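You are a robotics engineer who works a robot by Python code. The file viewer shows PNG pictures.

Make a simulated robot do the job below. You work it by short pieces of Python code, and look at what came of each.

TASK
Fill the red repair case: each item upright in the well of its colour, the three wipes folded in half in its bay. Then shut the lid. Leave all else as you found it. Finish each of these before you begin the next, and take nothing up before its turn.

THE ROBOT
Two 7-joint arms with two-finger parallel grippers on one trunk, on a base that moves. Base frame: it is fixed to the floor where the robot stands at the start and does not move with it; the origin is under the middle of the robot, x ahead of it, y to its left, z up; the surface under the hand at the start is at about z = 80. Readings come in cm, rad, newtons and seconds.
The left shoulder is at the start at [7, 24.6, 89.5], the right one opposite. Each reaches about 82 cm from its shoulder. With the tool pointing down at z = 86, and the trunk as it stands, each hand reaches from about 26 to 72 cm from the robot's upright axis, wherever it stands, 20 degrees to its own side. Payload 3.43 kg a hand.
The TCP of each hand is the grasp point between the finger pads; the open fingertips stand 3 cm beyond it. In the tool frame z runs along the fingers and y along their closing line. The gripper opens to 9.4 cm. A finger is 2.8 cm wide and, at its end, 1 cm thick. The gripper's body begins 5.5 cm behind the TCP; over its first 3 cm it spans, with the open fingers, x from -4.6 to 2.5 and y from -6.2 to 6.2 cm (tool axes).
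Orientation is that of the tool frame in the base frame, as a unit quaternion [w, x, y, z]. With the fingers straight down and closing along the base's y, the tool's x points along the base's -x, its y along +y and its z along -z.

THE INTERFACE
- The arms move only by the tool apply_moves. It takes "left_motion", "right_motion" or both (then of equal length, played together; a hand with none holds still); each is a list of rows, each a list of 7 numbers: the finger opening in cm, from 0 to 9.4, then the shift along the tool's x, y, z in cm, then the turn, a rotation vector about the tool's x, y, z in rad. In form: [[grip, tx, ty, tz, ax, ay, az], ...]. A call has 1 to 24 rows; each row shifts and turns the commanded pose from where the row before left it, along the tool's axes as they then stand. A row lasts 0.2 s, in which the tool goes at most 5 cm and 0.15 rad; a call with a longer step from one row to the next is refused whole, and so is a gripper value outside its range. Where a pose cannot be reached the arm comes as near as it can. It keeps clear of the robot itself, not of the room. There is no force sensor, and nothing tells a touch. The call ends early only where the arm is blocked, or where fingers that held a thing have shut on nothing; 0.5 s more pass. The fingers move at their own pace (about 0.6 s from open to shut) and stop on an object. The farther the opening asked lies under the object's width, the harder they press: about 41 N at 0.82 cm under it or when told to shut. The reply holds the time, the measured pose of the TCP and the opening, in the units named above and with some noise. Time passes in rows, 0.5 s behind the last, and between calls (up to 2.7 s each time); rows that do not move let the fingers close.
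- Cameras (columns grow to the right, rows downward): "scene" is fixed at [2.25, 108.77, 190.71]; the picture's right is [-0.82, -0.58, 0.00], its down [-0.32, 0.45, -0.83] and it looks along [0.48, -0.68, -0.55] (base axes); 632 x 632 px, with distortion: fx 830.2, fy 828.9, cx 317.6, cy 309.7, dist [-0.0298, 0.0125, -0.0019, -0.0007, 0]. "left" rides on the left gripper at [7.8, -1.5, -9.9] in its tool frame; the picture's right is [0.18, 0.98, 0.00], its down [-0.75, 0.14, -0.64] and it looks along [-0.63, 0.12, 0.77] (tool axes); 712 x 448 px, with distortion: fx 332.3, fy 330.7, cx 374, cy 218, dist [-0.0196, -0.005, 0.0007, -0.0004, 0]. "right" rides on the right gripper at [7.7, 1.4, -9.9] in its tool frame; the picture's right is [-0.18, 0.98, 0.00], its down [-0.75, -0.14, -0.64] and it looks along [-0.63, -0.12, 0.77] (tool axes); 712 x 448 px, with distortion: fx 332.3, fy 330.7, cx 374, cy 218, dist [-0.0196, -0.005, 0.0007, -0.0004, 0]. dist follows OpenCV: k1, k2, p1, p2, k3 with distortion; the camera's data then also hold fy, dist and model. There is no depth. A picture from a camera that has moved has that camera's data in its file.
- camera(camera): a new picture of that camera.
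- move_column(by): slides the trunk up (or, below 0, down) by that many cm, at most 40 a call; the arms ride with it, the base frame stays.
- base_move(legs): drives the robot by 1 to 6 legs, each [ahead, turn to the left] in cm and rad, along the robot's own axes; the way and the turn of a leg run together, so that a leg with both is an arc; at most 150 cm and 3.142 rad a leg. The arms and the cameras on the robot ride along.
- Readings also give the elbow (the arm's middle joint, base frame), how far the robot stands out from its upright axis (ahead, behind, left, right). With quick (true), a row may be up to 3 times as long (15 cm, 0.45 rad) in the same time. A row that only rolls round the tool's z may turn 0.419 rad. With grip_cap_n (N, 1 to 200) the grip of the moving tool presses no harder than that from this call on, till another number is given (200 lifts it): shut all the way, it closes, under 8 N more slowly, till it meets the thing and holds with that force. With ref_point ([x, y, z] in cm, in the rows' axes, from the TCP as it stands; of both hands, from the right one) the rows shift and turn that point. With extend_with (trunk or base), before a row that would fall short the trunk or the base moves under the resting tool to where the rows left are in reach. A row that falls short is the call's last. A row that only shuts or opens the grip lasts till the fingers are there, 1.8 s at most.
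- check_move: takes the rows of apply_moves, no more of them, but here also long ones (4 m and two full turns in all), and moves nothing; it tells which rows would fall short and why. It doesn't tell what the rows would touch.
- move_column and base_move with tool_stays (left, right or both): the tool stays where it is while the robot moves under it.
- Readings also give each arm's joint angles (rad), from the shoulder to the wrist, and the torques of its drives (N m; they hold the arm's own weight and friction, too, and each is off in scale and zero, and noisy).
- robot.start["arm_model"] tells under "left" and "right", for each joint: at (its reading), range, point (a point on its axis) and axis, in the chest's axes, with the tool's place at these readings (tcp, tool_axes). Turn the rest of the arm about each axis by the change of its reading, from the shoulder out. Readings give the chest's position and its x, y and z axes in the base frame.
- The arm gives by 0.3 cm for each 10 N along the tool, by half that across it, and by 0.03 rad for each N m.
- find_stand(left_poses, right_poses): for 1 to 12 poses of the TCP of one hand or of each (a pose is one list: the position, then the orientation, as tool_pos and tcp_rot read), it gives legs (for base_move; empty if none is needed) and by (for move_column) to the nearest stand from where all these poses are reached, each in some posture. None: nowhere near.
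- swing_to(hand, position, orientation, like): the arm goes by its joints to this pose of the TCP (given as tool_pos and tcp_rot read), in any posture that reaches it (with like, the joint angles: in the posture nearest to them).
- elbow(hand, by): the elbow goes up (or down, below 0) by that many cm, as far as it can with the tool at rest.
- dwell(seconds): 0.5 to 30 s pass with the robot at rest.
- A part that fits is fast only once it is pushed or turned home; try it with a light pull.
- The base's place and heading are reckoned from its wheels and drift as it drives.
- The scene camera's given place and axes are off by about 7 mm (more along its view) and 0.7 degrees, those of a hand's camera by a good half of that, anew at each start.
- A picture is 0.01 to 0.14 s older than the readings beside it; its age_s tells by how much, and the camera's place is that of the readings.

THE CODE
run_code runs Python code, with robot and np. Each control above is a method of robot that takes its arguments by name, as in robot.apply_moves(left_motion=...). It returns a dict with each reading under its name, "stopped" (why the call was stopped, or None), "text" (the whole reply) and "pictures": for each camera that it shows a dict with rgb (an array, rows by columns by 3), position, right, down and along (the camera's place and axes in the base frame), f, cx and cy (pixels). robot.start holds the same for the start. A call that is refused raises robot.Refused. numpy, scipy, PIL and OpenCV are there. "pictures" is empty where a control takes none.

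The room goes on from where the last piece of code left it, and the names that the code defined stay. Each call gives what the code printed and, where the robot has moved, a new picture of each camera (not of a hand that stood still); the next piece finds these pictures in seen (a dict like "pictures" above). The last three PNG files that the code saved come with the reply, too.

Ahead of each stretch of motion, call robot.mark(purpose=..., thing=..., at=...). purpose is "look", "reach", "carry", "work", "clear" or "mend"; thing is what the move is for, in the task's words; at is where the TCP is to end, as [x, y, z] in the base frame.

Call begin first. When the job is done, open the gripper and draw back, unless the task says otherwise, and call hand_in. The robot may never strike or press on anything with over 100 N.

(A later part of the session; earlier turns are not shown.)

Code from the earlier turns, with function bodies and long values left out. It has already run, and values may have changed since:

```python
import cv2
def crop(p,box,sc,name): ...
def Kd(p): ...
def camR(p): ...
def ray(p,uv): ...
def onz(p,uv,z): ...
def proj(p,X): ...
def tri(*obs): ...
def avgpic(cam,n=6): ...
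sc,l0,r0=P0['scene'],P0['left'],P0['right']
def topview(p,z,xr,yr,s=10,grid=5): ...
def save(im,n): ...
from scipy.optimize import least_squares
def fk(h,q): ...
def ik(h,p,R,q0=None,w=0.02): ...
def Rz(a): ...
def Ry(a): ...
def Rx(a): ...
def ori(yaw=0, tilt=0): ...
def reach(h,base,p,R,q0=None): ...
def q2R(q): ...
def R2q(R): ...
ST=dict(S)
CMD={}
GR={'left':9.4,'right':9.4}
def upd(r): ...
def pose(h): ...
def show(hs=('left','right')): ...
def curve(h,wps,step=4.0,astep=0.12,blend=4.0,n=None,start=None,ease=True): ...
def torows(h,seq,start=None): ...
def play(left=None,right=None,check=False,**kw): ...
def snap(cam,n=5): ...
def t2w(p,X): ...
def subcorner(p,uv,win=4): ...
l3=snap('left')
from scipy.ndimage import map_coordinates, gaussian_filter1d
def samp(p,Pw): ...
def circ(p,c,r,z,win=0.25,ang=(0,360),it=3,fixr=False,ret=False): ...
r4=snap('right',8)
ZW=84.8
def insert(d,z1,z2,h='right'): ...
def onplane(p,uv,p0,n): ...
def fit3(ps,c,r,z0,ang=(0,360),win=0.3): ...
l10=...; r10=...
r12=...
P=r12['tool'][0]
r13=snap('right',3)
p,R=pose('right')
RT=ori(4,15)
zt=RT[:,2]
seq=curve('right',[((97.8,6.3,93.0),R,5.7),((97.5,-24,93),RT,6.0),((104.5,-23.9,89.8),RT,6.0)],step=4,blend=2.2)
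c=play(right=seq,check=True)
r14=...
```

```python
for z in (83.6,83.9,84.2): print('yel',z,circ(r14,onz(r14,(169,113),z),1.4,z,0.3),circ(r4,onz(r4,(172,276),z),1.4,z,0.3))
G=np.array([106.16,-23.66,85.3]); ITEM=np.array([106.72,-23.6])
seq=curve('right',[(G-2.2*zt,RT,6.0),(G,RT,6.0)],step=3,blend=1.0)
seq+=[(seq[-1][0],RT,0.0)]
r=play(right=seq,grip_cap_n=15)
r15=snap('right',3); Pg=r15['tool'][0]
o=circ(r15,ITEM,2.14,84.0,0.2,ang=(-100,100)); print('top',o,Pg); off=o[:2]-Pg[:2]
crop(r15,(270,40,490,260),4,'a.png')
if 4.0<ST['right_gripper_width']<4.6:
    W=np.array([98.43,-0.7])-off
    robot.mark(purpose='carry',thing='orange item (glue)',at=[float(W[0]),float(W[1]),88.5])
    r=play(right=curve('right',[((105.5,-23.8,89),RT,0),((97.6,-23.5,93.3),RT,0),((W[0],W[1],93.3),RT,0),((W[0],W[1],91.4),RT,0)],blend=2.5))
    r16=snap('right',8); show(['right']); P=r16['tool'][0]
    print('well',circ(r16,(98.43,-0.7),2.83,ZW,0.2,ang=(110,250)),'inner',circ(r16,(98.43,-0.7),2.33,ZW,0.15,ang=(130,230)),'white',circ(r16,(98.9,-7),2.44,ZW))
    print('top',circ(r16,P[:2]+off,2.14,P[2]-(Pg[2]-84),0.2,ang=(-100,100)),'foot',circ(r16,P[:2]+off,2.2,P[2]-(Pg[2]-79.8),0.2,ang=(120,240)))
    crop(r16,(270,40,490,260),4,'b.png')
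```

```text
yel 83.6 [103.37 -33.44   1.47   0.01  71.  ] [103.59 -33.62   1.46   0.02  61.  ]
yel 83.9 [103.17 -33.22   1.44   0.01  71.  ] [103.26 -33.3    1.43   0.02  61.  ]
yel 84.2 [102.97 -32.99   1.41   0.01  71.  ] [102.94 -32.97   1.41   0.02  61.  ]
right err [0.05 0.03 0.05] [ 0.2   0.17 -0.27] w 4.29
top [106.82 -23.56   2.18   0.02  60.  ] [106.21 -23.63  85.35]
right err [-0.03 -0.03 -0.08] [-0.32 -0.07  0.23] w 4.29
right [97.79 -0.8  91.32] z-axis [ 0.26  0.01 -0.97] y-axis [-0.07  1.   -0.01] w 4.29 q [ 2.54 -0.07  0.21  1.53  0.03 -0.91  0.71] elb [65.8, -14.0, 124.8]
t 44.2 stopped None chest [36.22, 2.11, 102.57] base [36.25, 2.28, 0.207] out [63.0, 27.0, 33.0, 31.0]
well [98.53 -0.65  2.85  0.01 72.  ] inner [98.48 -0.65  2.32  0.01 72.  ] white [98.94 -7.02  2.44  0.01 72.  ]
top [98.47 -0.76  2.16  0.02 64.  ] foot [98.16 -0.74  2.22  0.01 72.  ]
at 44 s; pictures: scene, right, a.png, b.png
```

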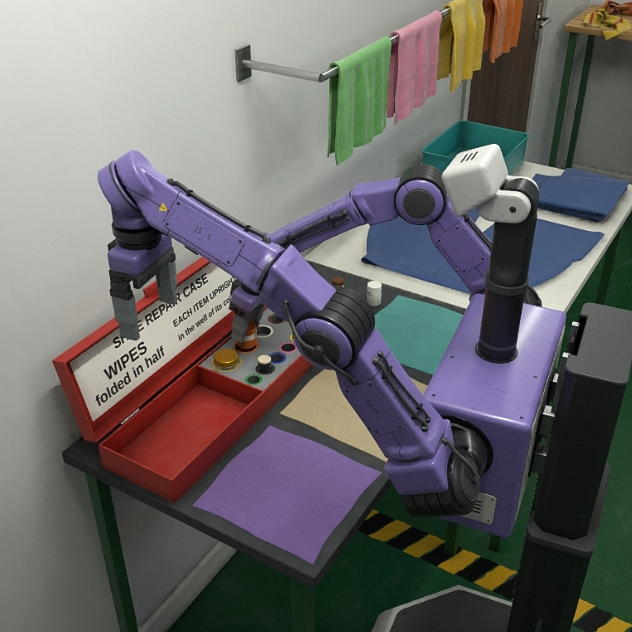

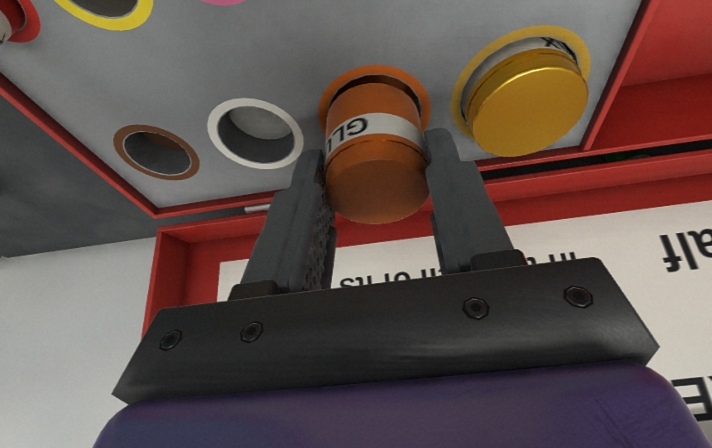

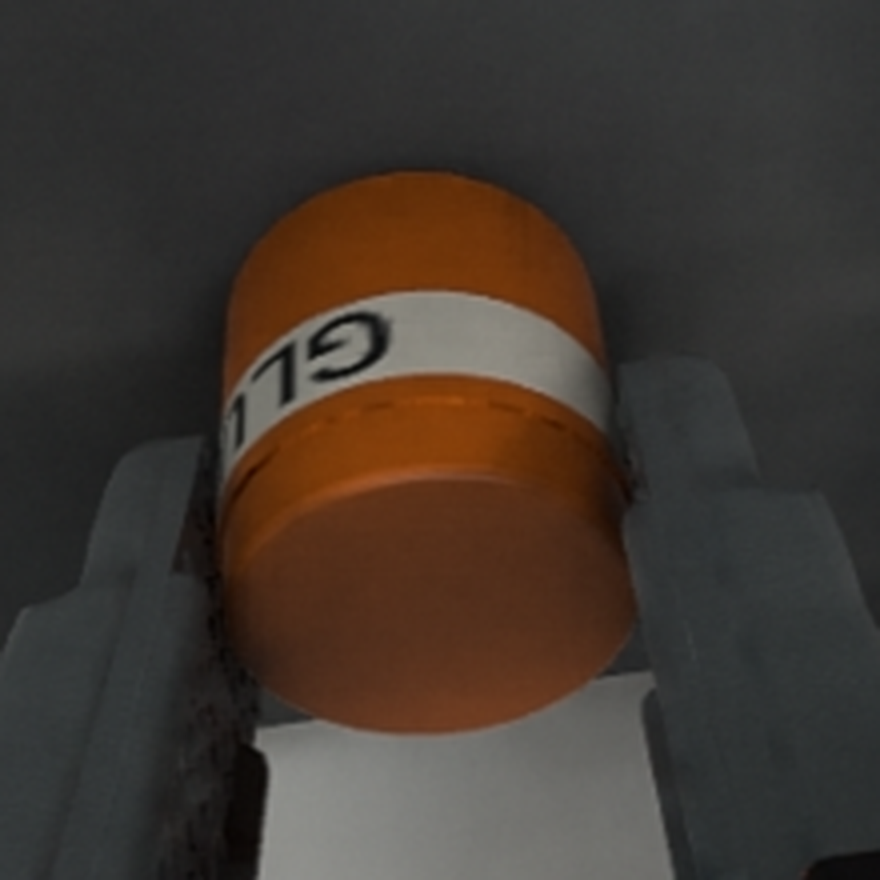

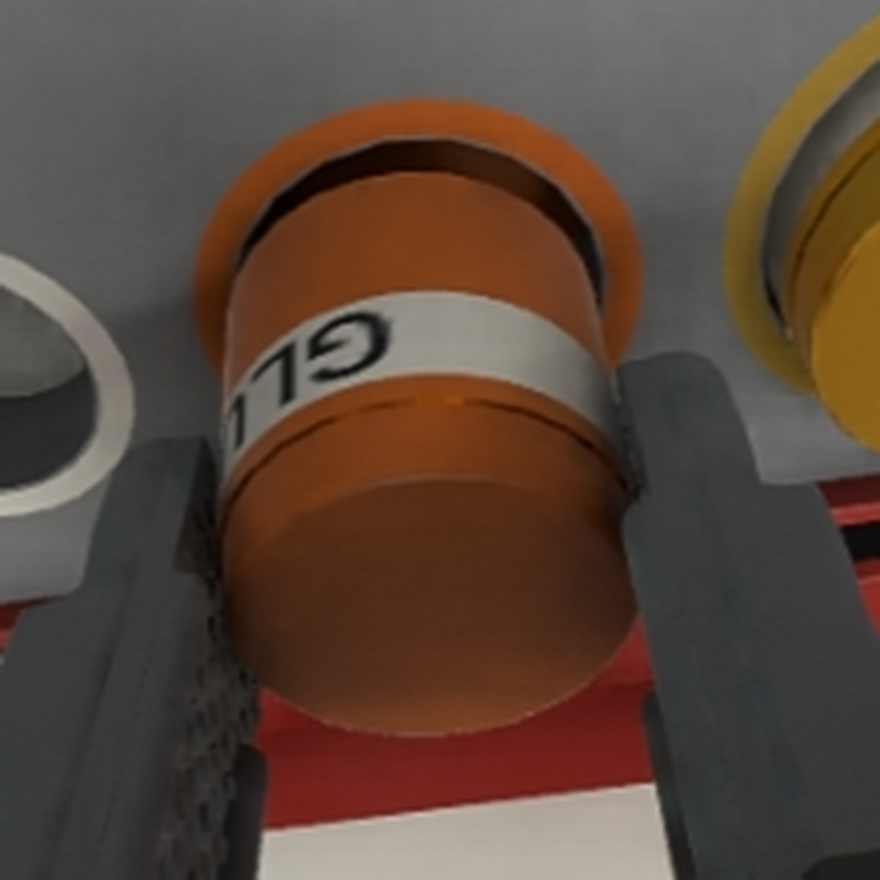

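```python
for z in (79.4,79.7,80.0,80.3):
    print(z,[circ(p,onz(p,proj(p,[106.5,-23.57,79.8]),z),2.2,z,0.3,ang=(115,245))[:3] for p in (r10,r14,r15)])
for z in (84.0,84.2,84.4):
    print(z,[circ(p,onz(p,proj(p,[106.72,-23.57,84]),z),2.14,z,0.2,ang=(0,360))[:3] for p in (r10,r14,r15)])
for z in (84.6,84.8,85.0):
    print(z,[circ(p,onz(p,proj(p,[98.9,-7,84.8]),z),2.44,z,0.3)[:3] for p in (r4,r12,r13,r16)])
```

```text
79.4 [array([106.82, -23.59,   2.24]), array([106.81, -23.57,   2.26]), array([106.89, -23.56,   2.29])]
79.7 [array([106.55, -23.59,   2.21]), array([106.61, -23.57,   2.23]), array([106.65, -23.55,   2.24])]
80.0 [array([106.28, -23.6 ,   2.17]), array([106.4 , -23.56,   2.19]), array([106.41, -23.53,   2.19])]
80.3 [array([106.01, -23.61,   2.14]), array([106.19, -23.56,   2.15]), array([106.17, -23.52,   2.13])]
84.0 [array([106.7 , -23.58,   2.12]), array([106.73, -23.57,   2.15]), array([106.83, -23.58,   2.17])]
84.2 [array([106.47, -23.59,   2.09]), array([106.54, -23.57,   2.12]), array([106.58, -23.55,   2.12])]
84.4 [array([106.24, -23.59,   2.06]), array([106.36, -23.56,   2.09]), array([106.34, -23.54,   2.07])]
84.6 [array([99.07, -6.79,  2.45]), array([98.97, -7.26,  2.47]), array([99.05, -7.33,  2.48]), array([99.1 , -7.12,  2.48])]
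84.8 [array([98.89, -6.86,  2.43]), array([98.86, -7.08,  2.44]), array([98.92, -7.12,  2.45]), array([98.94, -7.02,  2.44])]
85.0 [array([98.71, -6.93,  2.4 ]), array([98.75, -6.91,  2.41]), array([98.79, -6.91,  2.41]), array([98.77, -6.92,  2.41])]
at 44 s; pictures: none, as the robot has not moved
```

```python
ZW=84.95; ZT=79.6
P=r16['tool'][0]
w=circ(r16,(98.35,-0.65),2.82,ZW,0.2,ang=(110,250),fixr=True); f=circ(r16,P[:2]+off,2.22,P[2]-(Pg[2]-ZT),0.25,ang=(120,240))
print(w,f)
d=(w[0]-98.36,w[1]+0.75); print(d)
r=insert(d,90.9,88.55)
r17=snap('right',3); crop(r17,(270,40,490,260),4,'a.png'); print(ST['right_joint torques'],ST['right_tool_pos'])
```

```text
[98.41 -0.65  2.82  0.01 72.  ] [98.32 -0.75  2.26  0.01 72.  ]
(np.float64(0.05263013065336963), np.float64(0.10332448244153525))
right err [0.37 0.12 0.6 ] [ 0.28 -0.69 -0.19] w 4.32
[8.55, 0.05, 0.69, 0.45, 0.31, -1.26, -0.08] [98.21, -0.58, 89.15]
at 46 s; pictures: scene, right, a.png
```

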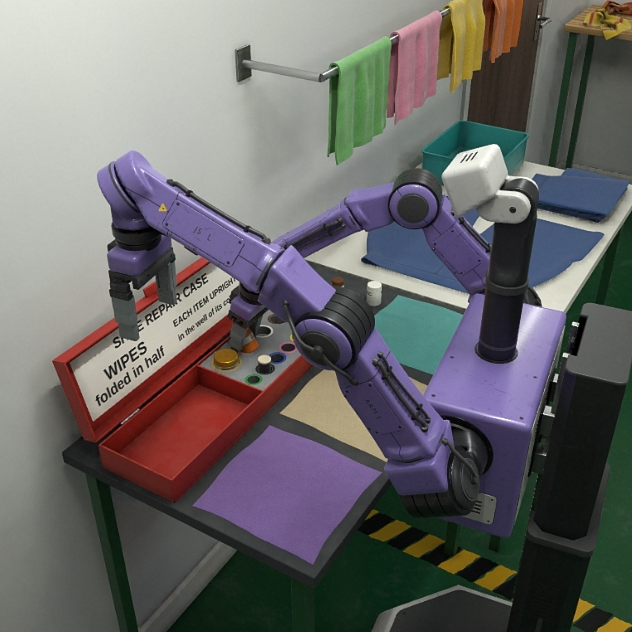

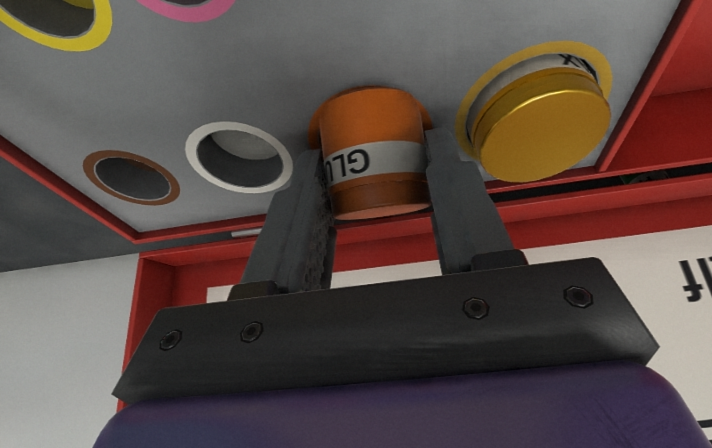

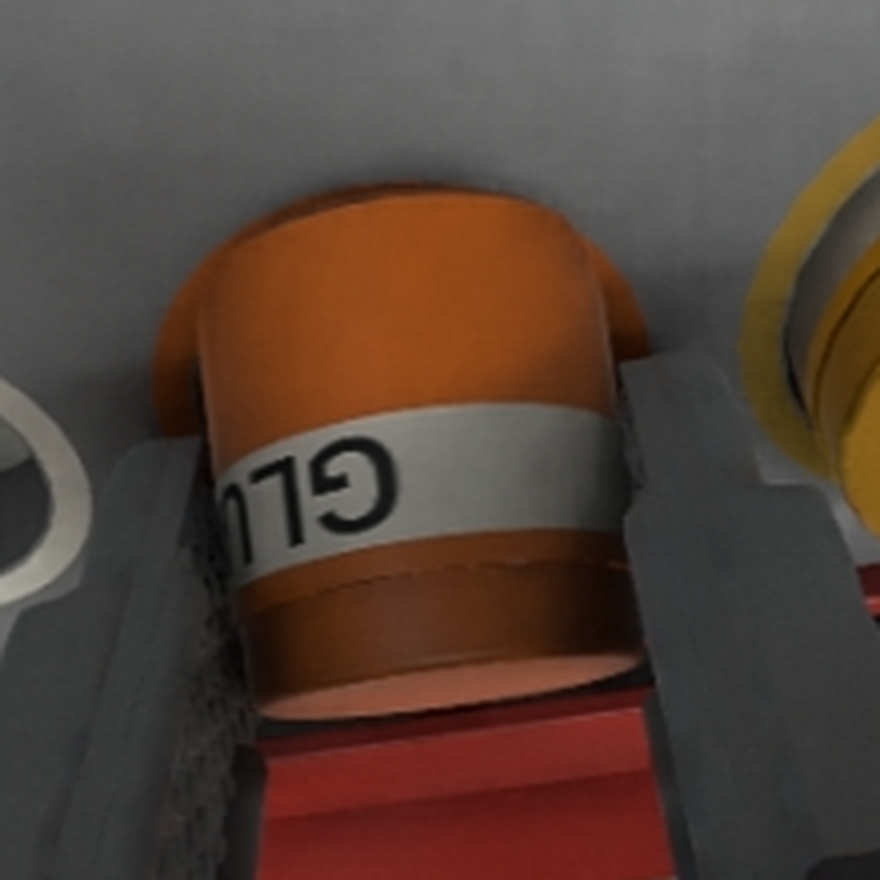

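```python
print('white ring',circ(r17,(98.8,-6.95),2.41,ZW,0.3),circ(r16,(98.8,-6.95),2.41,ZW,0.3))
def cylpts(c,ang,r,h,yaw=4,th=np.linspace(0,2*np.pi,720)):
    Rr=Rz(yaw)@Ry(ang)   # ang>0: top leans away from robot
    return c+np.c_[r*np.cos(th),r*np.sin(th),np.full(len(th),h)]@Rr.T
def pdist(p,pts,uv):
    q=proj(p,pts); a=q[:-1];b=q[1:]; out=[]
    for u in uv:
        t=np.clip(((u-a)*(b-a)).sum(1)/((b-a)**2).sum(1),0,1); dd=np.linalg.norm(a+(b-a)*t[:,None]-u,axis=1); out.append(dd.min())
    return np.array(out)
cv=lambda L:np.array(L)/4+[269.5,39.5]
near=np.linspace(np.pi*0.45,np.pi*1.55,300); far=np.linspace(-np.pi*0.55,np.pi*0.55,300)
E16={'foot':cv([(245,250),(280,215),(340,183),(420,171),(500,184),(560,220),(590,258)]),'l0':cv([(226,405),(280,345),(350,305),(430,291),(520,307),(590,350)]),'l1':cv([(226,485),(290,420),(360,385),(430,373),(520,387),(600,425)]),'tn':cv([(260,545),(330,495),(430,472),(530,487),(600,525)]),'tf':cv([(245,675),(320,720),(420,737),(520,722),(600,675)])}
E17={'foot':cv([(215,265),(250,238),(330,205),(420,193),(500,195),(560,215)]),'l0':cv([(218,478),(300,437),(400,412),(500,402),(612,413)]),'l1':cv([(240,585),(330,555),(430,537),(520,528),(625,530)]),'tn':cv([(270,704),(350,685),(450,668),(550,655),(635,652)]),'tf':cv([(275,717),(350,720),(450,712),(550,692),(630,667)])}
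def res(p,E,c,ang,hs):
    h0,l0_,l1_,rt,rf=hs
    return np.r_[pdist(p,cylpts(c,ang,rf,h0,th=near),E['foot']),pdist(p,cylpts(c,ang,2.21,l0_,th=near),E['l0']),pdist(p,cylpts(c,ang,2.21,l1_,th=near),E['l1']),pdist(p,cylpts(c,ang,rt,0,th=near),E['tn']),pdist(p,cylpts(c,ang,rt,0,th=far),E['tf'])]
f=lambda x:np.r_[res(r16,E16,x[0:3],0,x[7:12]),res(r17,E17,x[3:6],x[6],x[7:12])]
s=least_squares(f,[98.35,-0.75,90.05,99.2,-0.5,88.5,25,-4.4,-2.4,-1.4,2.1,2.15])
print(s.x,np.abs(s.fun).mean(),r16['tool'][0],r17['tool'][0])
crop(r16,(300,55,450,235),6,'a.png')
```

```text
white ring [98.85 -6.95  2.42  0.01 72.  ] [98.81 -6.95  2.42  0.01 72.  ]
[97.99 -0.69 90.39 99.33 -0.37 88.43 29.5  -4.32 -2.34 -1.16  2.05  2.27] 0.4798523656242496 [97.79 -0.8  91.32] [98.21 -0.58 89.15]
at 46 s; pictures: a.png
```

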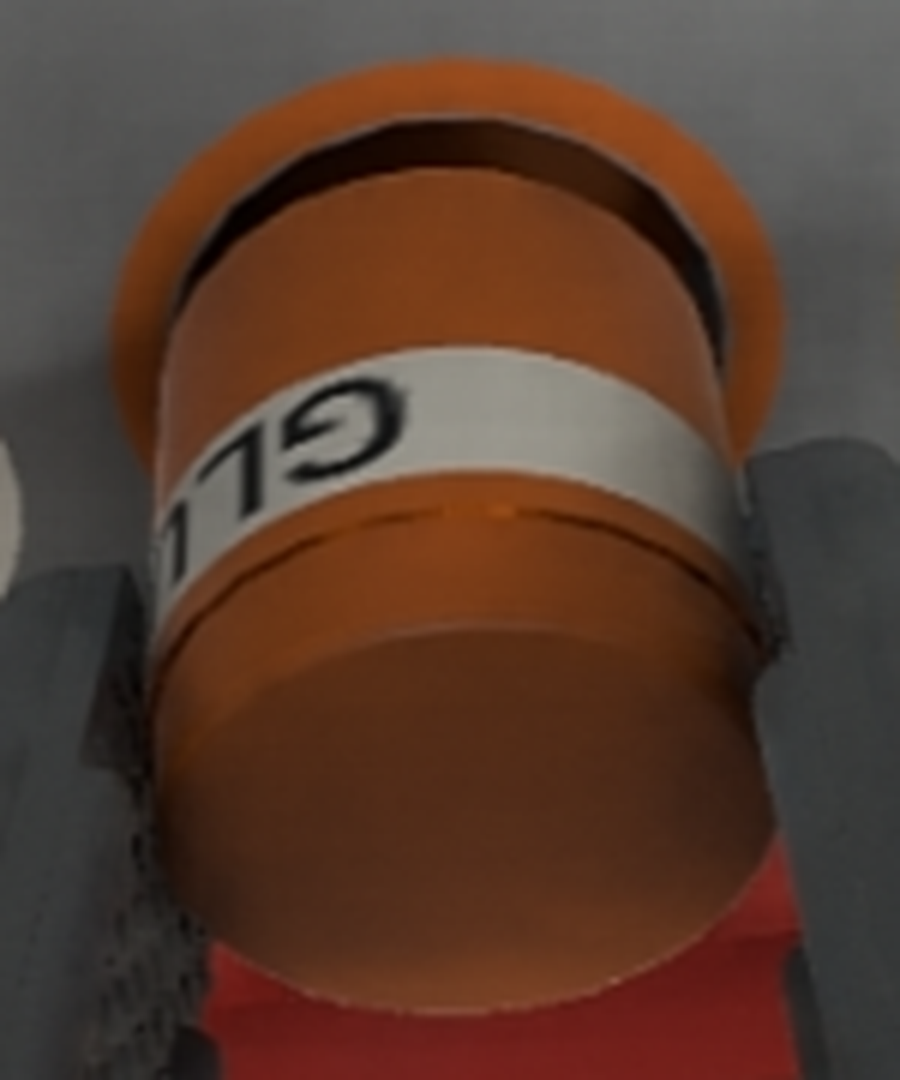

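```python
C0=np.array([86.77,-17.09,85.83]); CU=Rz(4)@[1.,0,0]; CV=Rz(4)@[0,1.,0]
def cf(X): return ((np.array(X)-C0*[1,1,0])@Rz(4))
print('back right rim corner',cf(tri((r14,(552,109)),(r16,(154,218)),(r12,(66,257)))[0]))
print('lid bottom corner',cf(tri((r14,(552,126)),(r16,(157,227)),(r12,(68,264)))[0]))
for p,uvs in((r14,[(552,126),(598,258)]),(r12,[(68,264),(0,410)]),(r16,[(157,227),(141,330)])):
    print([cf(onplane(p,uv,C0,CV)) for uv in uvs])
print('front left',cf(onz(l10,(367,27),85.83)),cf(onz(l3,(417,72),85.83)),'back left',cf(onz(l10,(335,140),85.83)),cf(onz(l3,(391,174),85.83)))
Lp=C0+55.6*CV
print('lid left rim l10',[cf(onplane(l10,uv,Lp,CV)) for uv in((334,145),(313,233),(311,244))],'scene',[cf(onplane(sc,uv,Lp,CV)) for uv in((95.5,442),(66.5,363),(52.5,361))])
print('tri TL',cf(tri((l10,(313.5,233)),(sc,(66.5,363)))[0]), cf(tri((l10,(334,145)),(sc,(95.5,442)))[0]))
print('tab',[cf(tri((l10,a),(sc,b))[0]) for a,b in(((33,191),(169.5,272.5)),((108,209.5),(143,288)),((42,180),(172.5,280)),((114,196),(147,297)))])
```

```text
back right rim corner [17.29 -0.18 85.6 ]
lid bottom corner [17.79 -0.19 85.96]
[array([18.12,  0.  , 85.64]), array([19.57, -0.  , 91.6 ])]
[array([17.67,  0.  , 86.13]), array([20.24,  0.  , 94.81])]
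[array([17.64,  0.  , 86.04]), array([19.25,  0.  , 92.41])]
front left [-0.09 55.62 85.83] [-0.16 55.55 85.83] back left [16.5  55.7  85.83] [16.61 55.59 85.83]
lid left rim l10 [array([15.23, 55.6 , 89.86]), array([ 21.16,  55.6 , 102.63]), array([ 20.58,  55.6 , 105.17])] scene [array([18.18, 55.6 , 86.43]), array([ 21.62,  55.6 , 103.31]), array([ 25.28,  55.6 , 102.3 ])]
tri TL [ 21.15  55.69 103.2 ] [17.28 55.89 86.86]
tab [array([ 20.13,  28.23, 107.84]), array([ 21.83,  34.08, 106.66]), array([ 19.5 ,  28.37, 106.53]), array([ 21.48,  33.72, 104.68])]
at 46 s; pictures: none, as the robot has not moved
```

```python
P17,R17=r17['tool']
jt=R17.T@(s.x[3:6]-P17); jt[1]=0.08; print('jar top in tool',jt)
Rn=ori(4,15.7-29.5); top=np.array([98.42,-0.65,90.1]); Pn=top-Rn@jt; print(Pn)
c0=(CMD['right'][0],CMD['right'][1])
robot.mark(purpose='mend',thing='orange item (glue)',at=[float(x) for x in Pn])
mid=np.array([99.1,-0.6,89.7])-ori(4,11)@jt
seq=curve('right',[(mid,ori(4,11),0),(Pn,Rn,0)],step=1.0,astep=0.1,blend=0.3,start=c0)
rows=torows('right',seq,start=c0); print(robot.check_move(right_motion=rows)['text'])
r=robot.apply_moves(right_motion=rows); upd(r); CMD['right']=seq[-1]; show(['right'])
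r18=snap('right',8); crop(r18,(290,55,470,255),5,'a.png')
```

```text
jar top in tool [-0.9   0.08  1.01]
[97.8  -0.77 91.29]
every row is in reach
right [97.78 -0.81 91.32] z-axis [-0.23 -0.01 -0.97] y-axis [-0.07  1.    0.  ] w 4.29 q [ 2.2  -0.    0.29  0.96  0.41 -1.78  0.92] elb [72.5, -14.4, 117.3]
t 47.8 stopped None chest [36.21, 2.13, 102.57] base [36.25, 2.28, 0.207] out [70.0, 27.0, 33.0, 31.0]
at 48 s; pictures: scene, right, a.png
```

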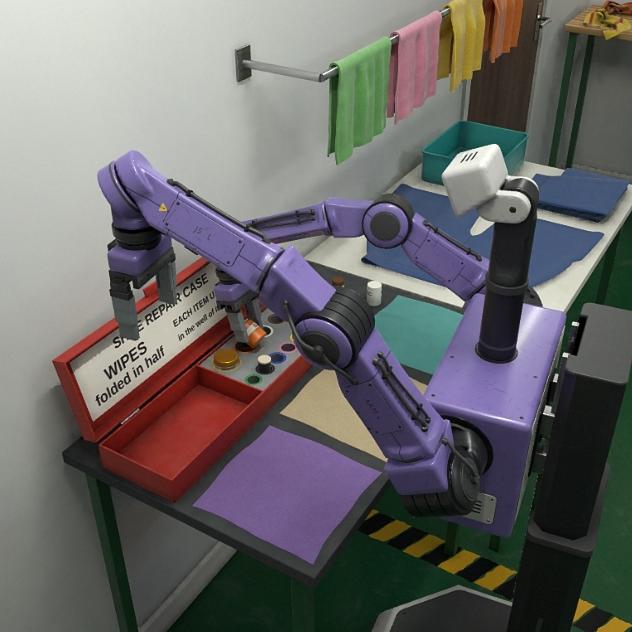

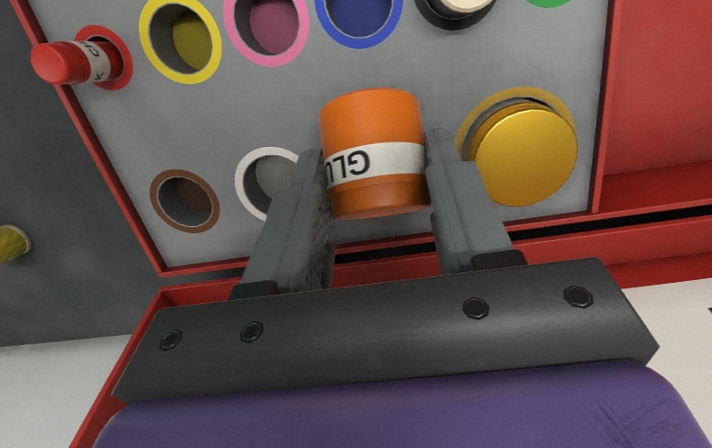

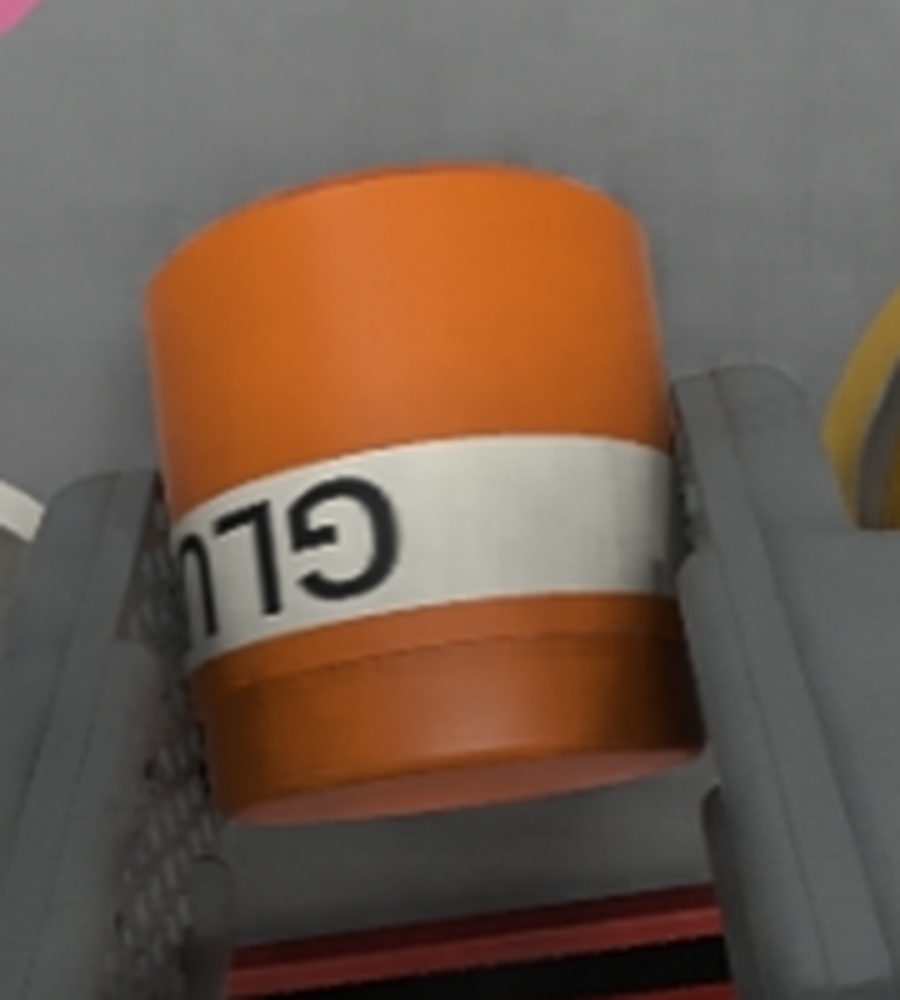

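```python
def edgefind(p,uv,nrm,win=3.0):
    im=p['rgb'].astype(float); t=np.linspace(-win,win,int(win*10)+1)
    U=uv[:,None,:]+t[None,:,None]*nrm[:,None,:]
    v=np.stack([map_coordinates(im[...,c],[U[...,1],U[...,0]],order=1,mode='nearest') for c in range(3)],-1)
    g=np.linalg.norm(gaussian_filter1d(v,3.0,axis=1,order=1,mode='nearest'),axis=2)
    j=g.argmax(1); return uv+t[j][:,None]*nrm,(j>0)&(j<len(t)-1)
def jaredges(p,c,ang,sh):
    h0,la,lb,rt,rf,rb=sh
    E=[]
    Rr=Rz(4)@Ry(ang); cam=Rr.T@(p['position']-c); az=np.arctan2(cam[1],cam[0]); al=np.arccos(rb/np.hypot(cam[0],cam[1]))
    nr=az+np.linspace(-0.95,0.95,16)
    E+=[cylpts(c,ang,rf,h0,th=nr),cylpts(c,ang,rb,la,th=nr),cylpts(c,ang,rb,lb,th=nr),cylpts(c,ang,rt,0,th=nr+np.pi)]
    for sg in(-1,1):
        hh=np.linspace(h0+0.4,h0+1.3,12); a=az+sg*al
        E.append(c+np.c_[np.full(12,rb*np.cos(a)),np.full(12,rb*np.sin(a)),hh]@Rr.T)
    return [proj(p,e) for e in E]
def nrmls(u):
    t=np.gradient(u,axis=0); t/=np.linalg.norm(t,axis=1)[:,None]; return np.c_[-t[:,1],t[:,0]]
def unpack(x):
    sh=x[0:6]; return sh,[(r10,x[6:9],0),(r14,x[6:9],0),(r15,x[9:12],0),(r18,x[12:15],x[15])]
P18,R18=r18['tool']
x=np.r_[-4.4,-2.36,-1.2,2.1,2.2,2.21, 106.65,-23.57,84.1, 106.7,-23.56,84.1, P18+R18@jt,58.5]
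for it,win in enumerate((4,3,2,1.5,1.5)):
    sh,V=unpack(x); OB=[]
    for p,c,a in V:
        U=jaredges(p,c,a,sh); N=[nrmls(u) for u in U]; U=np.vstack(U);N=np.vstack(N); e,ok=edgefind(p,U,N,win); OB.append((e,N,ok))
    def f(x):
        sh,V=unpack(x)
        return np.concatenate([(((np.vstack(jaredges(p,c,a,sh))-e)*N).sum(1))*ok for (p,c,a),(e,N,ok) in zip(V,OB)]+[[20*(x[11]-x[8])]])
    so=least_squares(f,x,loss='cauchy',f_scale=0.4); x=so.x; print(x,np.median(abs(so.fun)))
sh,V=unpack(x)
ims=[]
for p,c,a in V[1:]:
    im=cv2.resize(p['rgb'][55:235,300:450],None,fx=4,fy=4,interpolation=cv2.INTER_CUBIC)
    for u in np.vstack(jaredges(p,c,a,sh)): cv2.circle(im,(int((u[0]+.5-300)*4),int((u[1]+.5-55)*4)),1,(0,255,0),-1)
    ims.append(im)
save(np.hstack(ims),'a.png')
print('top in tool',R18.T@(x[12:15]-P18), 'before',r15['tool'][1].T@(x[9:12]-r15['tool'][0]))
```

```text
[ -4.55  -2.37  -1.14   2.13   2.18   2.23 106.66 -23.57  84.07 106.64 -23.54  84.16  98.65  -0.68  89.65  58.63] 0.23338856965478788
[ -4.58  -2.38  -1.14   2.14   2.18   2.24 106.68 -23.57  84.05 106.67 -23.54  84.13  98.68  -0.68  89.61  58.92] 0.18461811678073012
[ -4.58  -2.38  -1.13   2.13   2.18   2.24 106.68 -23.57  84.05 106.67 -23.54  84.14  98.68  -0.68  89.6   58.88] 0.19475457652916953
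[ -4.59  -2.4   -1.15   2.12   2.18   2.25 106.69 -23.57  84.05 106.68 -23.54  84.14  98.7   -0.68  89.58  59.  ] 0.1264951500073436
[ -4.58  -2.39  -1.14   2.12   2.18   2.25 106.69 -23.57  84.04 106.68 -23.54  84.13  98.69  -0.68  89.59  58.96] 0.1120685009798342
top in tool [-1.3   0.06  1.47] before [-0.15  0.05  1.3 ]
at 48 s; pictures: a.png
```

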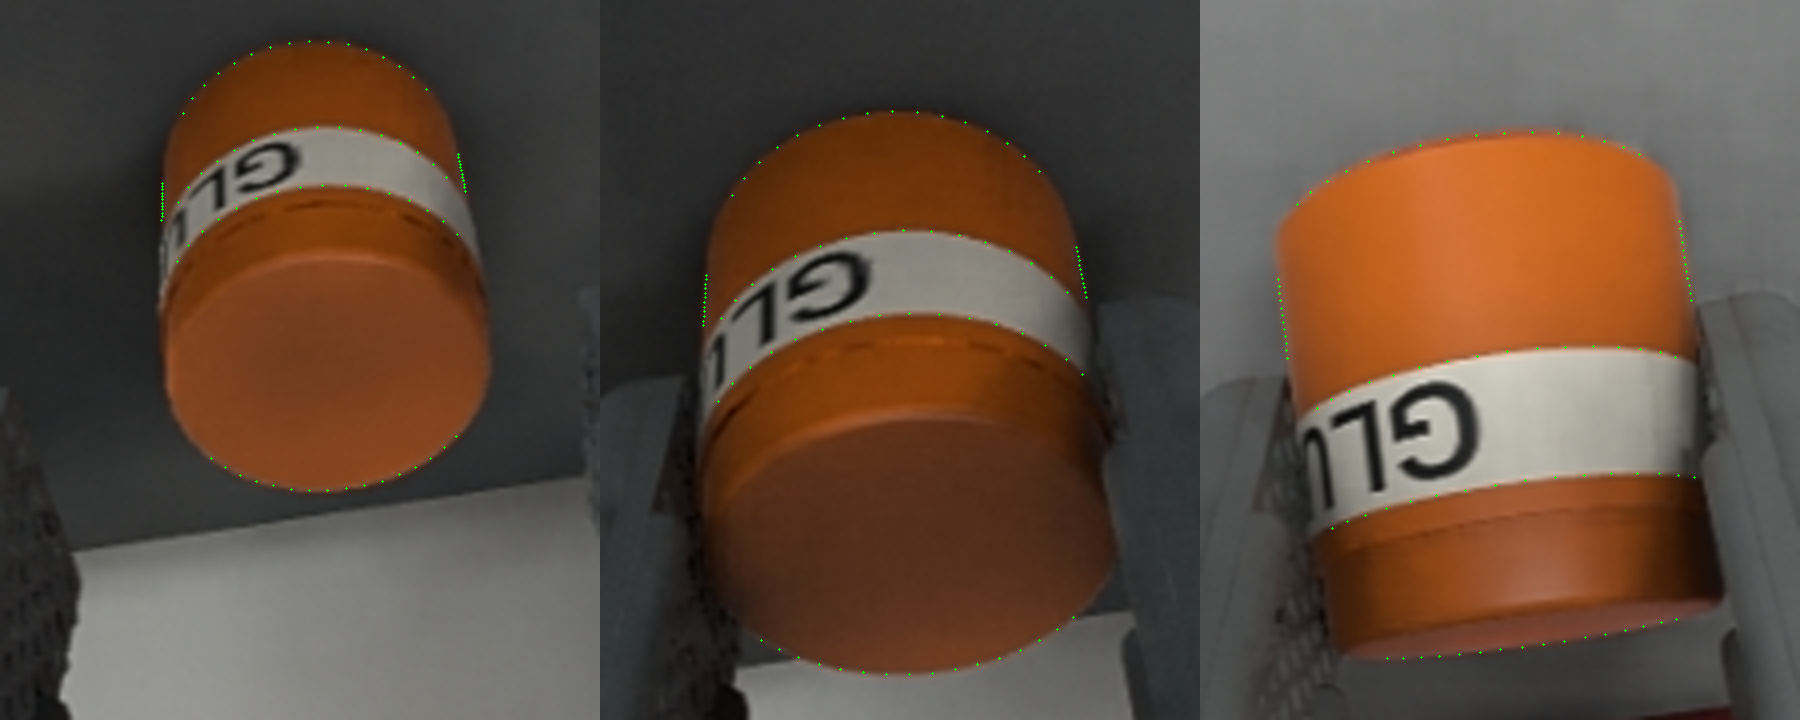

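```python
jt=R18.T@(x[12:15]-P18); JA=x[15]+np.degrees(np.arcsin(R18[:,2]@CU)); print(jt,JA)
WO=np.array([98.38,-0.65,ZW])
def jarpose(lean,du,dz,dv=0):
    R=ori(4,JA-lean); top=WO+du*CU+dv*CV+[0,0,dz]+Rz(4)@Ry(lean)@[0,0,4.58]
    return (top-R@jt,R,0.0)
seq=[]
for a in (55,48,40.5,33,25.5,18,12,9):
    du=0.35-4.58*np.sin(np.radians(a)); dz=0.6+2.23*np.sin(np.radians(a))
    seq.append(jarpose(a,du,dz))
print(seq[0][0],P18,seq[-1][0])
robot.mark(purpose='mend',thing='orange item (glue)',at=[float(v) for v in jarpose(2,0,-1.35)[0]])
c=play(right=seq,check=True)
r=play(right=seq); show(['right'])
r19=snap('right',8); s19=snap('scene',6)
crop(r19,(270,40,490,260),4,'a.png'); crop(s19,(205,295,305,385),9,'b.png')
```

```text
[-1.3   0.06  1.47] 45.39790272096915
[97.7  -0.76 91.67] [97.78 -0.81 91.32] [96.82 -0.82 90.83]
every row is in reach
right err [-0.03  0.03 -0.  ] [-0.09 -0.   -0.05] w 4.29
right [96.79 -0.79 90.83] z-axis [ 0.59  0.04 -0.81] y-axis [-0.07  1.   -0.  ] w 4.29 q [ 2.72 -0.3   0.13  1.87 -0.14 -0.27  0.7 ] elb [59.9, -8.9, 126.6]
t 49.9 stopped None chest [36.2, 2.14, 102.57] base [36.25, 2.28, 0.207] out [62.0, 27.0, 33.0, 31.0]
at 50 s; pictures: scene, right, a.png, b.png
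```

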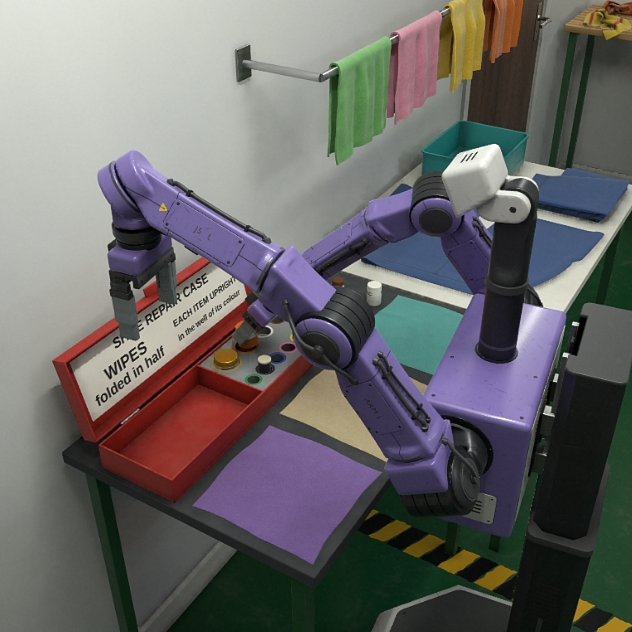

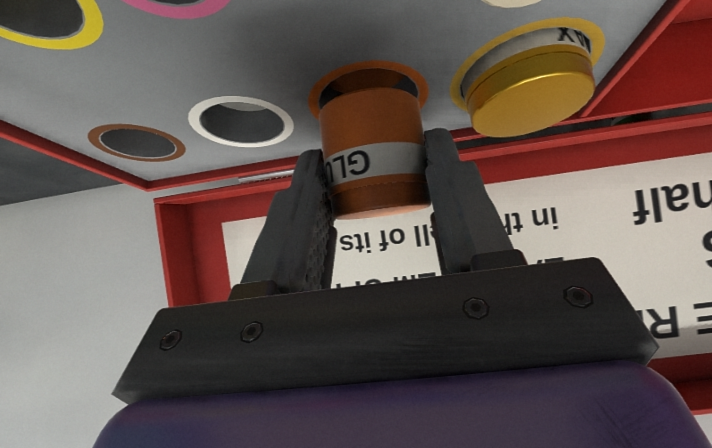

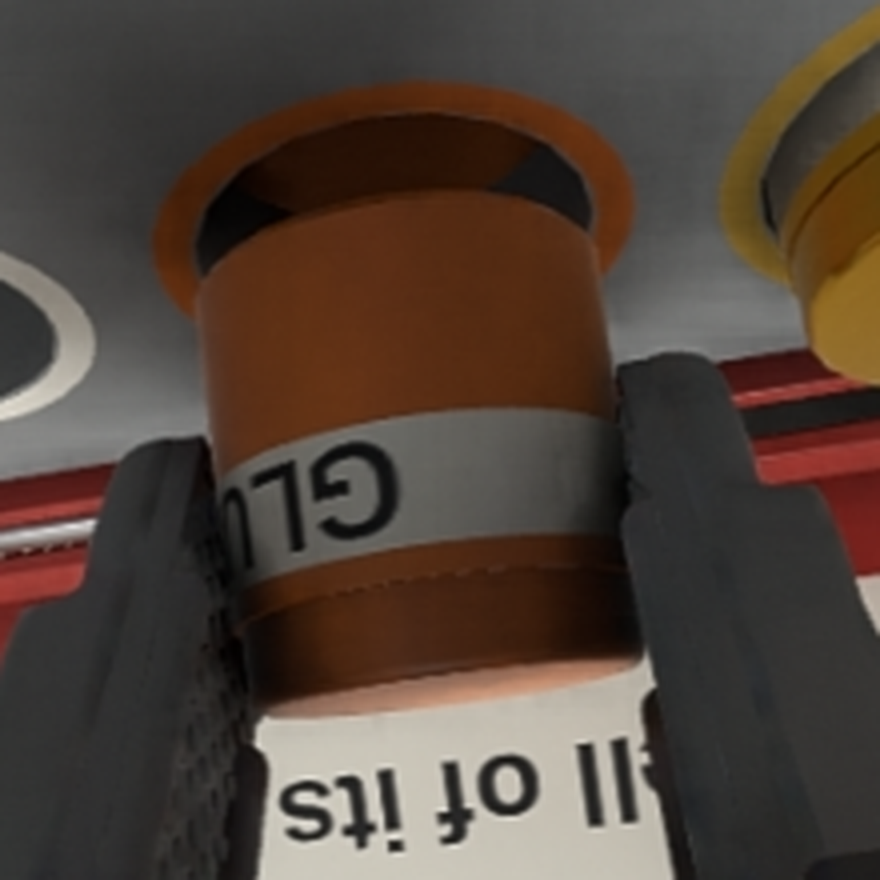

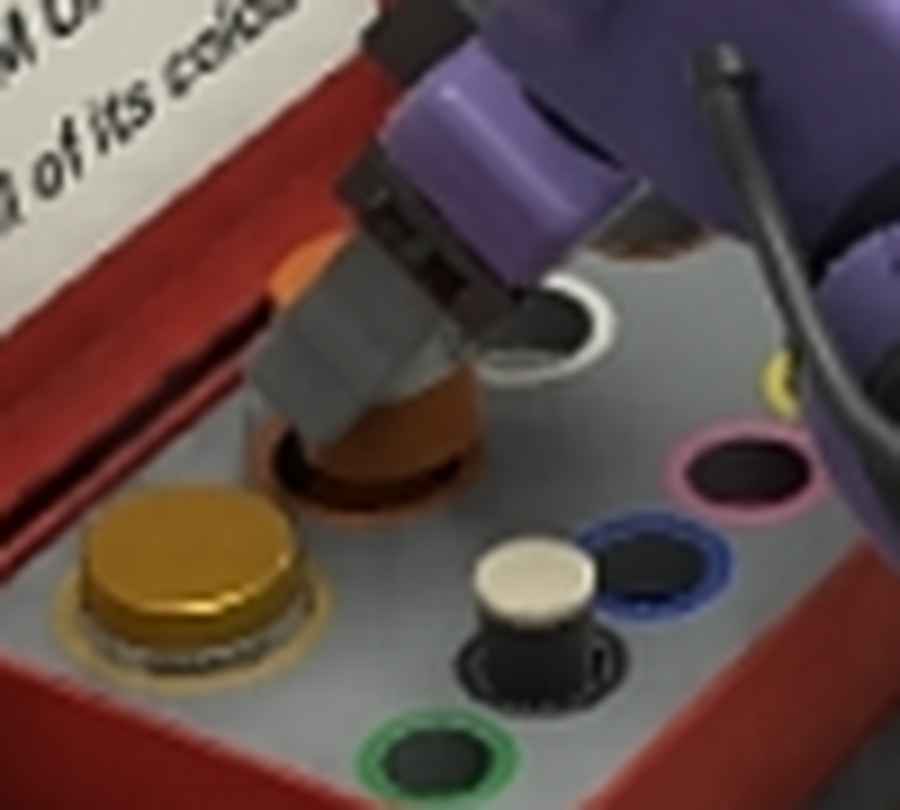

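```python
for z in (84.8,84.95,85.1):
    print(z,circ(r19,onz(r19,proj(r19,WO),z),2.82,z,0.3,ang=(95,265)),circ(r19,onz(r19,proj(r19,[98.8,-6.95,ZW]),z),2.41,z,0.3),circ(r18,onz(r18,proj(r18,[99.2,-12.7,ZW]),z),2.1,z,0.3),circ(r19,onz(r19,proj(r19,[99.2,-12.7,ZW]),z),2.1,z,0.3))
P,R=r19['tool']
xx=np.r_[P+R@jt,9.0]
for win in(2,1.5,1.5):
    U=jaredges(r19,xx[:3],xx[3],sh); N=np.vstack([nrmls(u) for u in U]); e,ok=edgefind(r19,np.vstack(U),N,win)
    so=least_squares(lambda y:((np.vstack(jaredges(r19,y[:3],y[3],sh))-e)*N).sum(1)*ok,xx,loss='cauchy',f_scale=0.4); xx=so.x
print(xx,'foot',xx[:3]-Rz(4)@Ry(xx[3])@[0,0,4.58],'pred',P+R@jt)
```

```text
84.8 [98.72 -0.64  2.87  0.01 72.  ] [99.14 -7.07  2.46  0.01 70.  ] [ 99.21 -12.86   2.13   0.01  72.  ] [ 99.55 -13.     2.15   0.01  68.  ]
84.95 [98.49 -0.63  2.82  0.01 72.  ] [98.9  -6.96  2.42  0.01 72.  ] [ 99.15 -12.75   2.11   0.01  72.  ] [ 99.31 -12.79   2.12   0.01  70.  ]
85.1 [98.26 -0.63  2.78  0.01 72.  ] [98.67 -6.85  2.38  0.01 70.  ] [ 99.1  -12.64   2.09   0.01  72.  ] [ 99.07 -12.58   2.08   0.01  69.  ]
[98.65 -0.61 90.33  8.98] foot [97.94 -0.65 85.81] pred [98.7  -0.6  90.42]
at 50 s; pictures: none, as the robot has not moved
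```

```python
seq=[jarpose(9,-0.3,0.45),jarpose(9,-0.25,0.2),jarpose(9,0.0,0.08),jarpose(9,0.17,0.0),jarpose(9,0.17,-0.2),jarpose(9,0.16,-0.5)]
c0=(CMD['right'][0],CMD['right'][1])
r=robot.apply_moves(right_motion=torows('right',seq,start=c0)); upd(r); CMD['right']=seq[-1]
p,R=pose('right'); print(p-seq[-1][0],ST['right_joint torques'],r['stopped'])
r20=snap('right',4); crop(r20,(270,40,490,260),4,'a.png')
```

```text
[0.04 0.05 0.07] [12.63, 2.7, -2.27, -5.83, -0.19, 0.28, -0.12] None
at 52 s; pictures: scene, right, a.png
```

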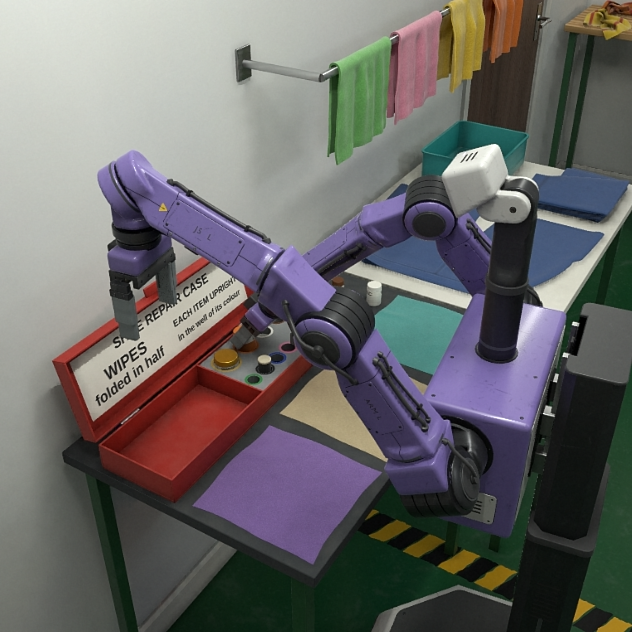

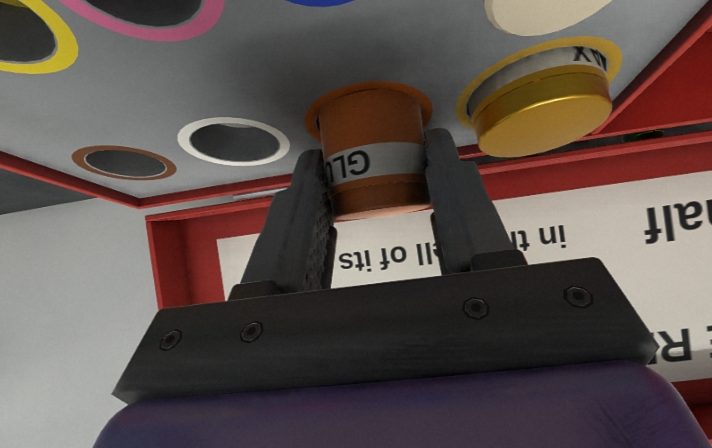

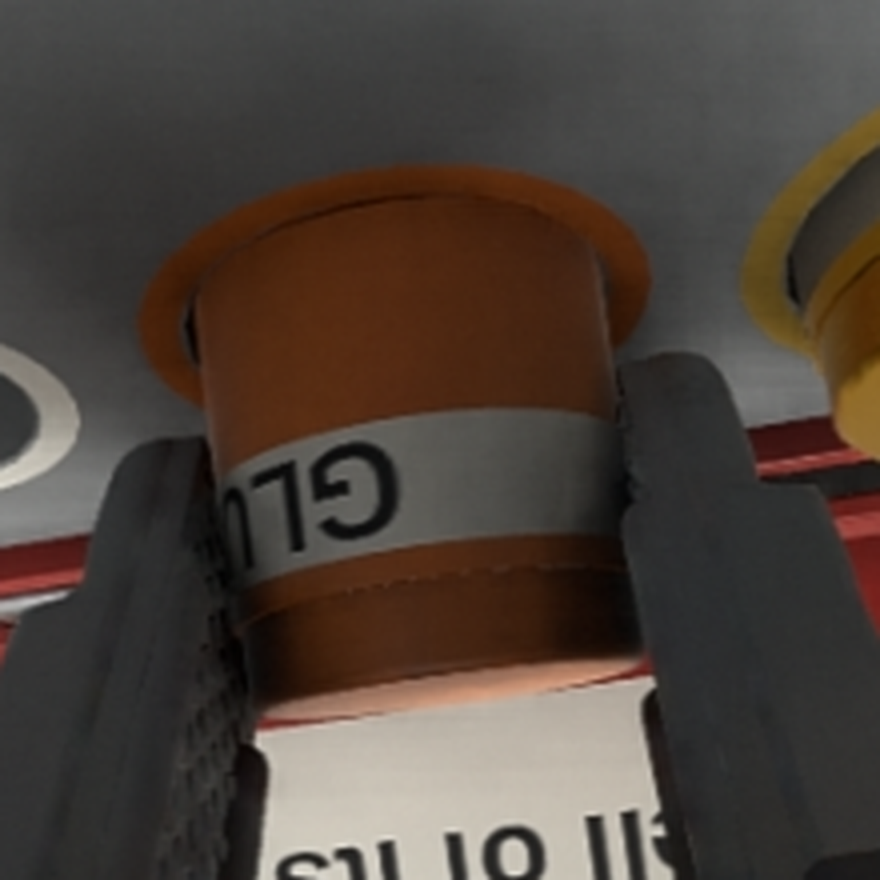

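```python
def cont(h,seq,**kw):
    c0=(CMD[h][0],CMD[h][1])
    r=robot.apply_moves(**{h+'_motion':torows(h,seq,start=c0)},**kw); upd(r); CMD[h]=seq[-1]; GR[h]=seq[-1][2]
    p,R=pose(h); print('err',p-seq[-1][0],ST[h+'_joint torques'],'w',ST[h+'_gripper_width'],r['stopped']); return p-seq[-1][0]
e=cont('right',[jarpose(8,0.12,-0.75,-0.02),jarpose(6.5,0.08,-1.05,-0.02),jarpose(5,0.05,-1.35,-0.02)])
r21=snap('right',3); crop(r21,(270,40,490,260),4,'a.png')
if abs(e[2])<0.25:
    robot.mark(purpose='clear',thing='orange item (glue)',at=[95.5,-0.8,93])
    p,R,_=CMD['right']; cont('right',[(p,R,5.0)])
    r22=snap('right',3); crop(r22,(270,40,490,260),4,'b.png')
```

```text
err [0.24 0.08 0.05] [12.9, 0.67, 1.89, -3.36, 0.01, 0.17, -0.01] w 4.29 None
err [-0.03 -0.01 -0.06] [13.74, 2.01, 1.74, -6.38, -0.27, -0.2, -0.11] w 4.99 None
at 54 s; pictures: scene, right, a.png, b.png
```

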